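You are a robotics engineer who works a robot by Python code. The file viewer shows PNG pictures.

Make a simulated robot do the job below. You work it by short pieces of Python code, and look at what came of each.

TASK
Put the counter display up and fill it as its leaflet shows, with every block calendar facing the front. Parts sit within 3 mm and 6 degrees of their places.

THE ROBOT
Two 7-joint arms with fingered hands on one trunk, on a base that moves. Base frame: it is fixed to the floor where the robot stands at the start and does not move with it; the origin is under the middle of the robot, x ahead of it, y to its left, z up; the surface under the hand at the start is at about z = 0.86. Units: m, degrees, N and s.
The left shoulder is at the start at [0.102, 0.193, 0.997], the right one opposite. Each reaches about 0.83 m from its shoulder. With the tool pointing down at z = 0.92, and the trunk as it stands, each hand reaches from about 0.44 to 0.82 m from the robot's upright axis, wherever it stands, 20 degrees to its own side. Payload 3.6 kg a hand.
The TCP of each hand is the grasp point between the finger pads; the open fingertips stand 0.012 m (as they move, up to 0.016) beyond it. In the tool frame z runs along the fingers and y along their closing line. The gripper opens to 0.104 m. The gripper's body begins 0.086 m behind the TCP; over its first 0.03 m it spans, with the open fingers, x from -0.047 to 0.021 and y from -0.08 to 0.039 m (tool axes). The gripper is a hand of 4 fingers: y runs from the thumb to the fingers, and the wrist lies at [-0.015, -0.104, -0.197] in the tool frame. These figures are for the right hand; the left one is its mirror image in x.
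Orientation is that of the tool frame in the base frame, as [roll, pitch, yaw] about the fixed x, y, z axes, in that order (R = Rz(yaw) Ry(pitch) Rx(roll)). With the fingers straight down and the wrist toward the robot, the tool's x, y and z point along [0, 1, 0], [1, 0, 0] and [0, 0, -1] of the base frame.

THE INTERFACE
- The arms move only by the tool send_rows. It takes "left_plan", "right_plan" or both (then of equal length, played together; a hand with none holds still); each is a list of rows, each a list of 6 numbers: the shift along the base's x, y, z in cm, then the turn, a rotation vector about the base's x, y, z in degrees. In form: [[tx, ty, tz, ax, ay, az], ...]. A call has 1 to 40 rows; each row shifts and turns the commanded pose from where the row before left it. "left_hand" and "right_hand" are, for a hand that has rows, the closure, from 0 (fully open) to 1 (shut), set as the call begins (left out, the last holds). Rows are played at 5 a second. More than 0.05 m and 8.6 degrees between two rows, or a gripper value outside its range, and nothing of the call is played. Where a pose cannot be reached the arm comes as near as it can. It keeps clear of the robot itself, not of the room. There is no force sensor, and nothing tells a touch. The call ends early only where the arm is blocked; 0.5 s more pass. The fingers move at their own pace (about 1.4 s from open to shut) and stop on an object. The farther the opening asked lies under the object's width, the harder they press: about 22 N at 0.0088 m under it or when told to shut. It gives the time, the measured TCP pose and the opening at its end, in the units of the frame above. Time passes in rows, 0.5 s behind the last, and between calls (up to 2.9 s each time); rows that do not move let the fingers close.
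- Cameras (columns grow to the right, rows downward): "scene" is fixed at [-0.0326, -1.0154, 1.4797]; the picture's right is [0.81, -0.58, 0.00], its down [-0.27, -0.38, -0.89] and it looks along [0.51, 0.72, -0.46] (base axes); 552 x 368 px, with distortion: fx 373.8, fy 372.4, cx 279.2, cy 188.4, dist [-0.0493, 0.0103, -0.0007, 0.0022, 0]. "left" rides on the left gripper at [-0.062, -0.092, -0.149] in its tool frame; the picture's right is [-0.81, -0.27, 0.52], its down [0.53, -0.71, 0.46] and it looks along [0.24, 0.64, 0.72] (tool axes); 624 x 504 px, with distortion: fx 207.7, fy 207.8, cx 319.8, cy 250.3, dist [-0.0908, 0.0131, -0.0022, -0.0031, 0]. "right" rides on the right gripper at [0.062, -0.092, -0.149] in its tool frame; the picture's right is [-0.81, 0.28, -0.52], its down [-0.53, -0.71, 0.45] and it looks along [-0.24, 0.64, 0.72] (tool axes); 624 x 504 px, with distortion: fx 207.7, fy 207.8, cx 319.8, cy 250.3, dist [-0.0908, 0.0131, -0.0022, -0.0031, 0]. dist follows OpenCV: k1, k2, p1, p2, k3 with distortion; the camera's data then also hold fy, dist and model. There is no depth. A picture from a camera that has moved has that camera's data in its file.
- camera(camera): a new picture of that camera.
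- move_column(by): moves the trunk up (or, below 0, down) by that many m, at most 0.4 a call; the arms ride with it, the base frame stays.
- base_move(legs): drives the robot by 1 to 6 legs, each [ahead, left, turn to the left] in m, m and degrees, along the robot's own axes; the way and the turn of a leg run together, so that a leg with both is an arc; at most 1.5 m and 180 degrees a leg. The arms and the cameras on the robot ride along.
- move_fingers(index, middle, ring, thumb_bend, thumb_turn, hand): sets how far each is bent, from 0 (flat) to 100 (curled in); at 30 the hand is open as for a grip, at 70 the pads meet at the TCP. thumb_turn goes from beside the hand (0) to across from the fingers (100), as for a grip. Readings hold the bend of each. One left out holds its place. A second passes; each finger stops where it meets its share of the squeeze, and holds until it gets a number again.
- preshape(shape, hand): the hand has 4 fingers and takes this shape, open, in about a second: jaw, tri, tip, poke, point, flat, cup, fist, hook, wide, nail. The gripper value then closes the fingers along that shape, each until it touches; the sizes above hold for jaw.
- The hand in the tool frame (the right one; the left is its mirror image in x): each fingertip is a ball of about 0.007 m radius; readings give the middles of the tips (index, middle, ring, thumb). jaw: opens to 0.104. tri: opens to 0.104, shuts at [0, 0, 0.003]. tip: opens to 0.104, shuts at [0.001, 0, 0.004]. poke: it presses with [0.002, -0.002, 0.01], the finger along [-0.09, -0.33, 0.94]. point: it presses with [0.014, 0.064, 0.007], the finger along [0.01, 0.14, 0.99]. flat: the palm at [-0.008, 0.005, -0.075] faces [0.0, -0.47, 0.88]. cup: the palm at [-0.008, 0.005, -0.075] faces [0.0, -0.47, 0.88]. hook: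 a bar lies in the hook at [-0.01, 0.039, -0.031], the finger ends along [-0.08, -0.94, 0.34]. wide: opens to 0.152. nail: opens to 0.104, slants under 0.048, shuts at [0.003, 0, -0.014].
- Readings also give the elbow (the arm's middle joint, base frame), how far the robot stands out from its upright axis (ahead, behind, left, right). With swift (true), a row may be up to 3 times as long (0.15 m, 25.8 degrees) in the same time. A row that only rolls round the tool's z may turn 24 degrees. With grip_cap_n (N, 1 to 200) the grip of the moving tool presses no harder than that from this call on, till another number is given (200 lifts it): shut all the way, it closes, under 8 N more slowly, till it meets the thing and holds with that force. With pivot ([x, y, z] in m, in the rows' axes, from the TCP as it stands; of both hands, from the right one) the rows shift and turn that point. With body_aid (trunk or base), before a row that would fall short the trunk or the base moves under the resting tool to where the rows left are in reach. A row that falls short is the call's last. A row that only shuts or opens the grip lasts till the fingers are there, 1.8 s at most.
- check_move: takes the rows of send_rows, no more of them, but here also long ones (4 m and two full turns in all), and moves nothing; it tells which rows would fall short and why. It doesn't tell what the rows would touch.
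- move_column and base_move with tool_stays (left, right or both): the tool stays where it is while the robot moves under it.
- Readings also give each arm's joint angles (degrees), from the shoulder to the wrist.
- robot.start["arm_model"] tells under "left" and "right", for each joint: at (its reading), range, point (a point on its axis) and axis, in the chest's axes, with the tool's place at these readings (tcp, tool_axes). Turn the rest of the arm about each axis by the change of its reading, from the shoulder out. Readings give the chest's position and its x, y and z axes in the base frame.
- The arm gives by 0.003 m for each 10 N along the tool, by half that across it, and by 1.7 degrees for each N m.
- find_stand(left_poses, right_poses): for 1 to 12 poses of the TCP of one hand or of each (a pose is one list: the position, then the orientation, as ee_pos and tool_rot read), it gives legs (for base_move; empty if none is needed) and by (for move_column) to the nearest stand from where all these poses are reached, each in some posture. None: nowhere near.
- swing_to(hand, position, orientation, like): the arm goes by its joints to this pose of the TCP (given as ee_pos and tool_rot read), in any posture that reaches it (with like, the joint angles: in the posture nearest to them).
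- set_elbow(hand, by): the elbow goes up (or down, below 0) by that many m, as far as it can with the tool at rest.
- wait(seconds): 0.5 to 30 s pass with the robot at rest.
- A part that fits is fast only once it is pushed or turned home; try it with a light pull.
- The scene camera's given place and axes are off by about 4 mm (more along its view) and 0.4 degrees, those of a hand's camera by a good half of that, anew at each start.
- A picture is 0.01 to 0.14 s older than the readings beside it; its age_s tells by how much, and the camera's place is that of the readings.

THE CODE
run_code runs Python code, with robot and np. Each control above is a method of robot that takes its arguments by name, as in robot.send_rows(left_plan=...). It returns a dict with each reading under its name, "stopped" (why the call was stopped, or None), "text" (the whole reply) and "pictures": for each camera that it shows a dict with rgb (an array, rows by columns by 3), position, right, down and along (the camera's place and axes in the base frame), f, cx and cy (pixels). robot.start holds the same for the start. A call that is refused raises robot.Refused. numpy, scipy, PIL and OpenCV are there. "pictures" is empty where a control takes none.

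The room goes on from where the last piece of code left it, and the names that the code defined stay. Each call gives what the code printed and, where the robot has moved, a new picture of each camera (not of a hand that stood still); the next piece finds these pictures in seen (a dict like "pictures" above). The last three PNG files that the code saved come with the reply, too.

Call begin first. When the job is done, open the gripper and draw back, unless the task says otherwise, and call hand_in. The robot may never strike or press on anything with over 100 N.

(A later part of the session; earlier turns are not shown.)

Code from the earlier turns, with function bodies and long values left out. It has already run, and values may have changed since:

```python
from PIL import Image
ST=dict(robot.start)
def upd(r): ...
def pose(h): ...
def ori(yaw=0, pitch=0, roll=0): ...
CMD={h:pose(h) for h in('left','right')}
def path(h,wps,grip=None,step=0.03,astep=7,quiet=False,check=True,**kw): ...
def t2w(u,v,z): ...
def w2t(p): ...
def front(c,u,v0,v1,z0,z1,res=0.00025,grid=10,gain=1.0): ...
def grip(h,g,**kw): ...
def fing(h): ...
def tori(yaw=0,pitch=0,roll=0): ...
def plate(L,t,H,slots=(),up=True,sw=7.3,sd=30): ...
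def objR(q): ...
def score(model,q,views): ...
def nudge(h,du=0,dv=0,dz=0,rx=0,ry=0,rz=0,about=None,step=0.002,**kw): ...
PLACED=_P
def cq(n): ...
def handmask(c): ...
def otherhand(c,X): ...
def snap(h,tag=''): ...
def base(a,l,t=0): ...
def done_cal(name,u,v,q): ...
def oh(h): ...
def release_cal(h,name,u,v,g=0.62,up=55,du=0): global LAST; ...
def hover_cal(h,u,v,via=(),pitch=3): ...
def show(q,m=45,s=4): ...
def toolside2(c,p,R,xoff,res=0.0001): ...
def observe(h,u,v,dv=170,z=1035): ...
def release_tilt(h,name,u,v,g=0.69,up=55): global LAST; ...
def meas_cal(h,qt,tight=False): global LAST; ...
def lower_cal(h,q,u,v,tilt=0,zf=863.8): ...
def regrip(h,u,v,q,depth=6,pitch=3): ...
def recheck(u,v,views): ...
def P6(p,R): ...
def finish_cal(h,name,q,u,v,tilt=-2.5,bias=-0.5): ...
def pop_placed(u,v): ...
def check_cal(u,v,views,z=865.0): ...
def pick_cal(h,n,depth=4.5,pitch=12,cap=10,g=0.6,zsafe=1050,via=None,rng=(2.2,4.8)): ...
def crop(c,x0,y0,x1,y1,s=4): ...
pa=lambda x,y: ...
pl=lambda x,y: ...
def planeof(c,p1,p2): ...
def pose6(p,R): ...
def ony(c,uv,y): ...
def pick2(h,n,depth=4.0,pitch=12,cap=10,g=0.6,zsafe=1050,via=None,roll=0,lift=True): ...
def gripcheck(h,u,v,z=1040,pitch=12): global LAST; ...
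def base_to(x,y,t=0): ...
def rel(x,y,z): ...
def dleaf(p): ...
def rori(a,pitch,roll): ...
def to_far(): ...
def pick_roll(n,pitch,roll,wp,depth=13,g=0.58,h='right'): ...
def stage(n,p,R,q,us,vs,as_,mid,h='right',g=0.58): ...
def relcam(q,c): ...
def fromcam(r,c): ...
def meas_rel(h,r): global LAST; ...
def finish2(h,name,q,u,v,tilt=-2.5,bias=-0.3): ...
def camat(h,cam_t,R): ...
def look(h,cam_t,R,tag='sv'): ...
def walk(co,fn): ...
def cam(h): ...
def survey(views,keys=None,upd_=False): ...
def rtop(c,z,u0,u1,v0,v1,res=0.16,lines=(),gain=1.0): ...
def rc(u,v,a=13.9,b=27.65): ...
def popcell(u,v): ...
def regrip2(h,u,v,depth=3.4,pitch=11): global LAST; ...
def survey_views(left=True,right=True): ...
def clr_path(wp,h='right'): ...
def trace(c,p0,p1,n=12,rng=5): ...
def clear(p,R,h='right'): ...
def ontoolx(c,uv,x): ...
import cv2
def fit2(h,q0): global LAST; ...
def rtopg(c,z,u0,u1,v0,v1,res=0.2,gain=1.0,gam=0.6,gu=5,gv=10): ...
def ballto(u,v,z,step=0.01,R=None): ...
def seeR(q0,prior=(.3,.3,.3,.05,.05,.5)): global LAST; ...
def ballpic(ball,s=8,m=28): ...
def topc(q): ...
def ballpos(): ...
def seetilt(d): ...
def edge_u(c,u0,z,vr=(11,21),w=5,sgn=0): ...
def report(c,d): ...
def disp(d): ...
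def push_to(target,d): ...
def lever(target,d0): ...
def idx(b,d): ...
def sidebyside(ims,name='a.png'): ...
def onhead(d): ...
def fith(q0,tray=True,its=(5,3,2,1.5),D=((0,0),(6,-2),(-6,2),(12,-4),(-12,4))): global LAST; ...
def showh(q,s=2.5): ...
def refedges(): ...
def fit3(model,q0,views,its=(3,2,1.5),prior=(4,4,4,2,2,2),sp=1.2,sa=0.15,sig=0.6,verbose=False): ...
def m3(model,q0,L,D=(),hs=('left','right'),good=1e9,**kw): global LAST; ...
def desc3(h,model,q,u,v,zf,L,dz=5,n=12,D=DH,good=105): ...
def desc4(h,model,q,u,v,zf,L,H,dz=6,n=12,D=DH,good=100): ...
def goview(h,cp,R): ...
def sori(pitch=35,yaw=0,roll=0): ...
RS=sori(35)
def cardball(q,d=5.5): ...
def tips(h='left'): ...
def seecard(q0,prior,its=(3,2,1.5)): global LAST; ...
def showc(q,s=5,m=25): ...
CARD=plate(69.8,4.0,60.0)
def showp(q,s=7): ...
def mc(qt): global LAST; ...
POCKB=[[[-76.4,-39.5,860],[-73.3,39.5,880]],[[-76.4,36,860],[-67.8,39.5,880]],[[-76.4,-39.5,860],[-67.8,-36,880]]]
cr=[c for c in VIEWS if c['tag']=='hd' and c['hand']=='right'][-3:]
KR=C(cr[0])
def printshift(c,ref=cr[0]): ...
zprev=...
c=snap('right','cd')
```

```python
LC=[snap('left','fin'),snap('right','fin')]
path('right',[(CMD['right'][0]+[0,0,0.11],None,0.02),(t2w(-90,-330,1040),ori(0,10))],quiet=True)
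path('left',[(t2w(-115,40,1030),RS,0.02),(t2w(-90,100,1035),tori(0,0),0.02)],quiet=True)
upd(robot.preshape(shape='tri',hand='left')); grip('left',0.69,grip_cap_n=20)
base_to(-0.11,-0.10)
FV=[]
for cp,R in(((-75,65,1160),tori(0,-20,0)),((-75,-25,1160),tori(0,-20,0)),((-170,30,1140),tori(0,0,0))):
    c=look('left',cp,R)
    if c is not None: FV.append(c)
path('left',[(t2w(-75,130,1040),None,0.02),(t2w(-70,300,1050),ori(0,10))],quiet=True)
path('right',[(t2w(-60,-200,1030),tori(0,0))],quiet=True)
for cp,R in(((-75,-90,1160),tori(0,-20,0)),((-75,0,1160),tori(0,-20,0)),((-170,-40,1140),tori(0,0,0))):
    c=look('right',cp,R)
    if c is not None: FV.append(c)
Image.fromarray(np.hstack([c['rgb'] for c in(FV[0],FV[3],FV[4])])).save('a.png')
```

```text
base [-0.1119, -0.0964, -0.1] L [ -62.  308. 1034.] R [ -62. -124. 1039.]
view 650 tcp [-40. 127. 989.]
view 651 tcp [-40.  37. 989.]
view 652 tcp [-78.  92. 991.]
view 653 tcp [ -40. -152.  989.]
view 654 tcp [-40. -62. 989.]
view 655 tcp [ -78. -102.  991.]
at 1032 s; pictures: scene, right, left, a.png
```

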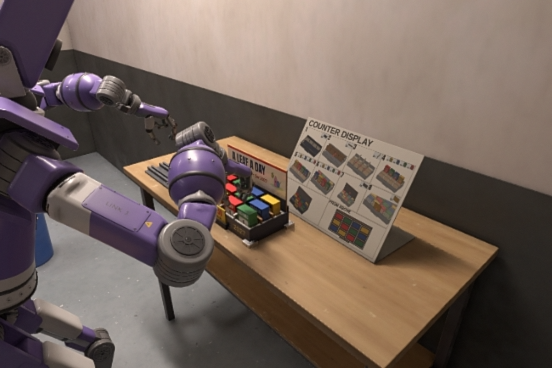

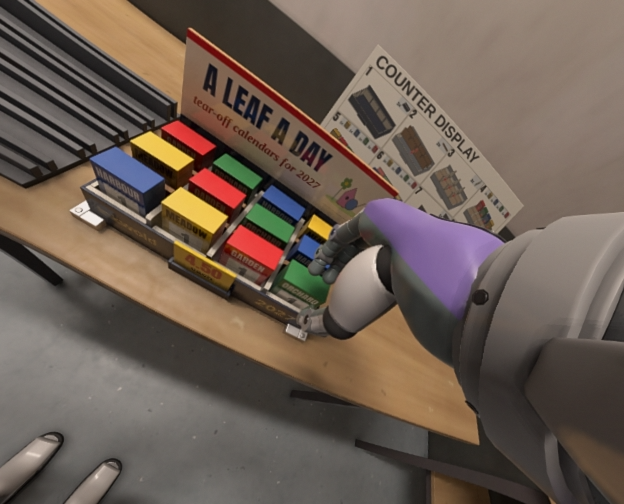

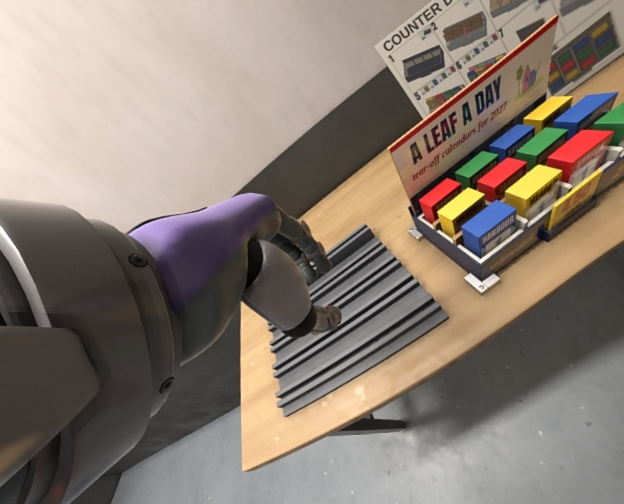

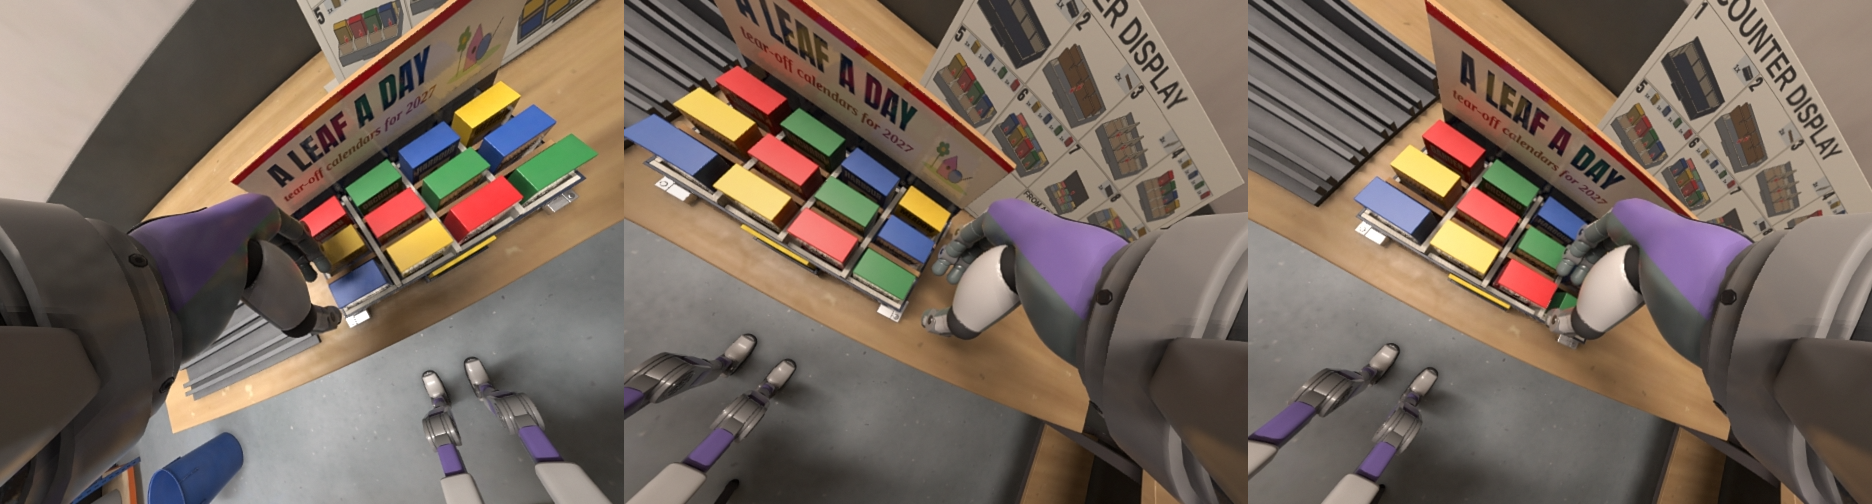

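```python
PLACED.append([[-72.5,-35,864],[-68,35,924.5]]); n_pl=len(PLACED)-1
SF=survey(FV)
PLACED[:]=[b for b in PLACED if b!=[[-72.5,-35,864],[-68,35,924.5]]]
EXTRA=POCKB; H179=plate(282.8,6,179.5); best=None
for ry in(0,1.2,-1.2):
    q=fit3(H179,np.array([72,0,864.5,0,ry,0]),FV+[LC[1]],its=(2.5,1.5,1.5),prior=(1,1,3,1,2,0.4)); s_=score(H179,q,FV)
    if best is None or s_>best[0]: best=(s_,q)
q=best[1]; print('header',np.round(q,2),'centre',np.round(q[:3]+objR(q)@[0,0,90],1),'top',np.round(q[:3]+objR(q)@[0,0,179.5],1))
q=fit3(CARD,np.array([-70.3,0,864.5,0,0,0]),FV+LC,its=(2.5,1.5,1.5),prior=(1,1,3,1,3,1)); print('card',np.round(q,2),'centre',np.round(q[:3]+objR(q)@[0,0,30],1))
DL=[(s*21+t,-141.5,s*21+t,141.5) for s in(1,-1) for t in(3,-3)]+[(-64.5,v+t,64.5,v+t) for v in(-70,0,70) for t in(3,-3)]
Image.fromarray(np.vstack([rtop(c,924.5,-80,70,-150,150,res=0.3,lines=DL) for c in(FV[0],FV[3])])).save('a.png')
```

```text
Y1 (42, -105) now [  0.7   0.7 865.1  -0.1] |d| 1.0 was [ 0.8  0.6 -0.3]
B1 (42, -35) now [  0.3   0.5 864.8  -1.2] |d| 0.6 was [ 0.3  0.7 -1.4]
G2 (42, 35) now [  0.5  -0.1 864.8   0.4] |d| 0.5 was [0.7 0.2 0.1]
R2 (42, 105) now [  1.1  -0.2 864.7   0.6] |d| 1.1 was [1.  0.1 0.6]
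B2 (0, -105) now [  0.7  -0.3 864.7   0.3] |d| 0.8 was [ 0.5 -0.   0.3]
R1 (0, 35) now [  0.5   0.4 864.6   0.3] |d| 0.7 was [-0.   0.5 -0.3]
Y2 (0, 105) now [  1.    0.5 865.1   1.1] |d| 1.1 was [0.7 0.7 1.3]
G1 (0, -35) now [ -0.1   0.3 864.8   1.3] |d| 0.3 was [-0.2  0.2  1.4]
B3 (-42, 105) now [ -1.5   1.1 865.6  -0.8] |d| 1.9 was [-1.7  1.2 -0.6]
Y3 (-42, 35) now [  0.7  -1.1 865.4   0.7] |d| 1.3 was [ 0.7 -1.   0.5]
R3 (-42, -35) now [  1.   -1.4 865.4   0.8] |d| 1.7 was [ 0.9 -1.6  0.8]
G3 (-42, -105) now [ -1.4   0.5 865.7  -0.1] |d| 1.5 was [-1.1  0.1 -0.3]
header [ 73.08  -0.98 863.93  -0.03   0.21  -0.01] centre [ 73.4  -0.9 953.9] top [  73.8   -0.9 1043.4]
card [-70.17  -0.12 864.37  -0.19  -0.34   0.77] centre [-70.3  -0.  894.4]
at 1032 s; pictures: a.png
```

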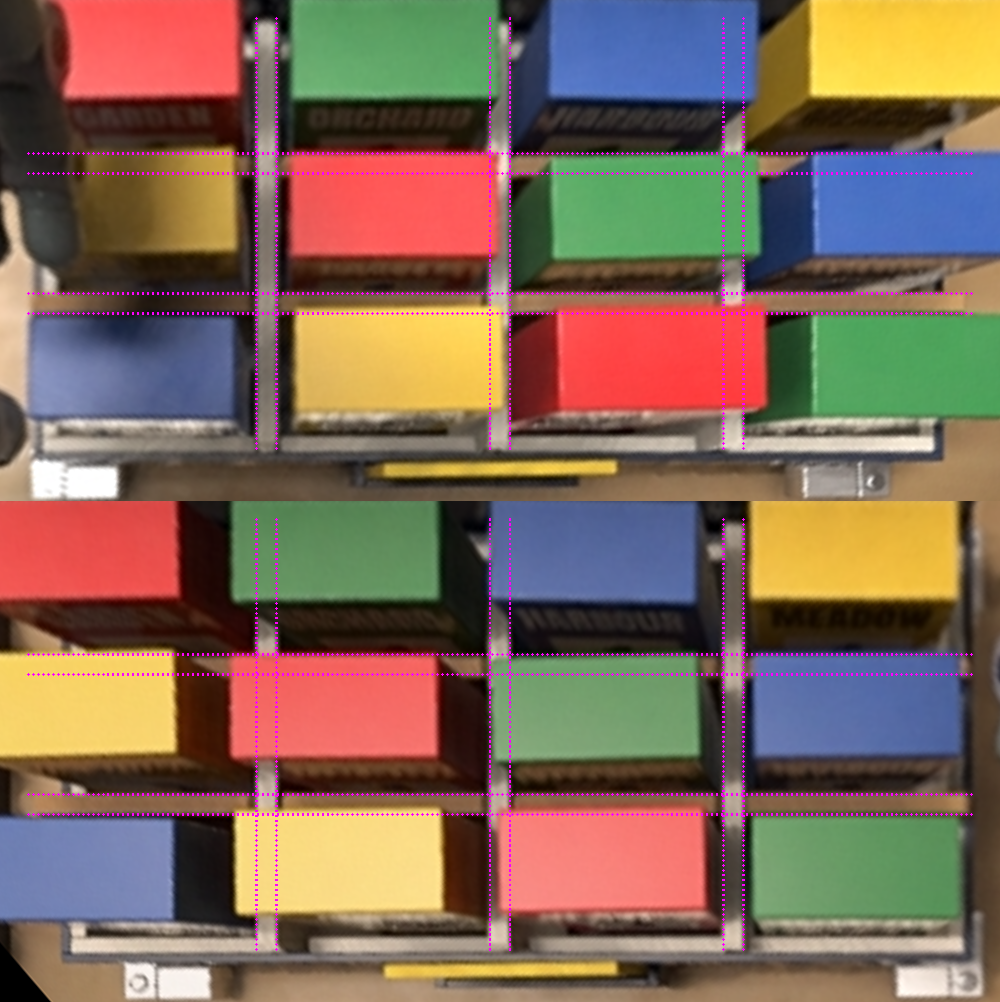

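```python
path('right',[(CMD['right'][0]+[0,0,0.06],None,0.02),(t2w(-90,-300,1070),ori(0,10))],quiet=True)
path('left',[(t2w(-70,330,1080),ori(0,10))],quiet=True)
grip('left',0.0); grip('right',0.0)
base_to(-0.15,-0.10)
upd(robot.wait(seconds=2))
Z=[snap('left','end'),snap('right','end')]
q=fit3(H179,np.array([72.5,0,864.2,0,0,0]),Z,its=(2.5,1.5,1.5),prior=(1,1,2,1,2,0.4)); print('header',np.round(q,2))
print(ST['left_gripper_width'],ST['right_gripper_width'],np.round(w2t(pose('left')[0])),np.round(w2t(pose('right')[0])))
s=cam('scene'); crop(s,160,100,440,280,4).save('a.png')
```

```text
base [-0.1537, -0.0998, -0.0] L [-110.  329. 1083.] R [-129. -300. 1072.]
header [ 72.36   0.32 865.26   0.09  -0.24   0.23]
0.097 0.0989 [-109.  329. 1082.] [-128. -300. 1070.]
at 1054 s; pictures: scene, right, left, a.png
```

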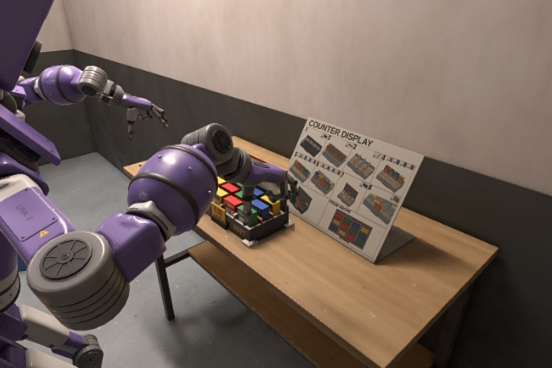

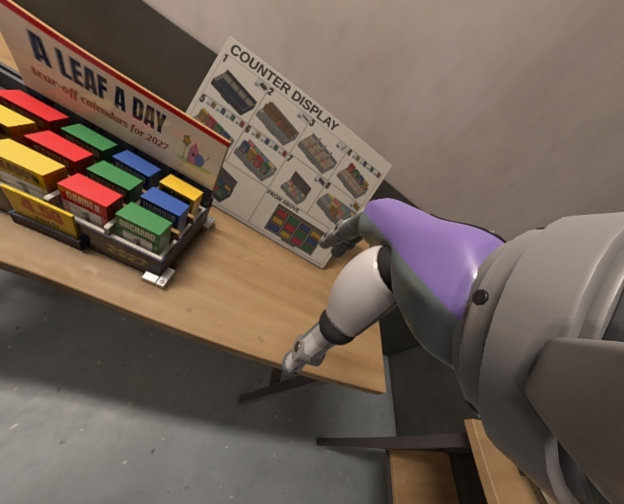

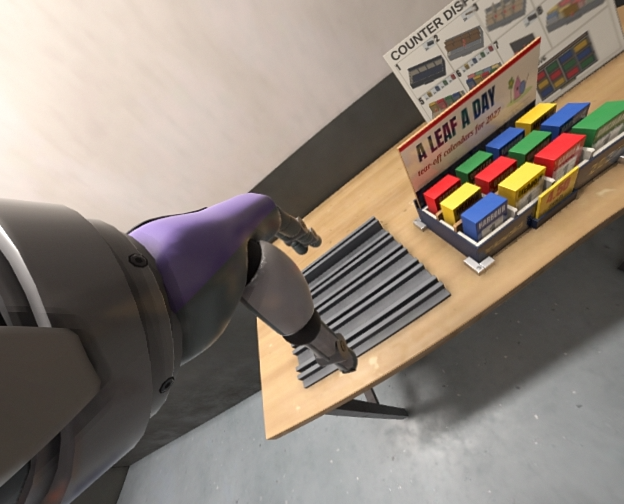

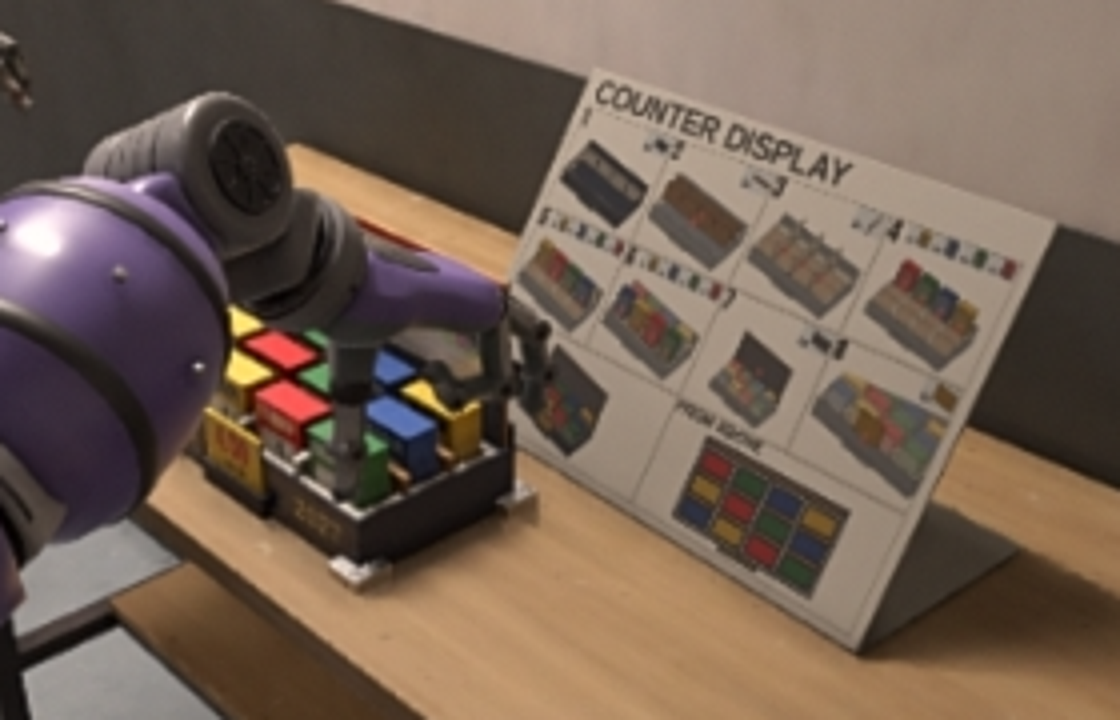

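Request:
hand_in()

```text
Handed in.
```

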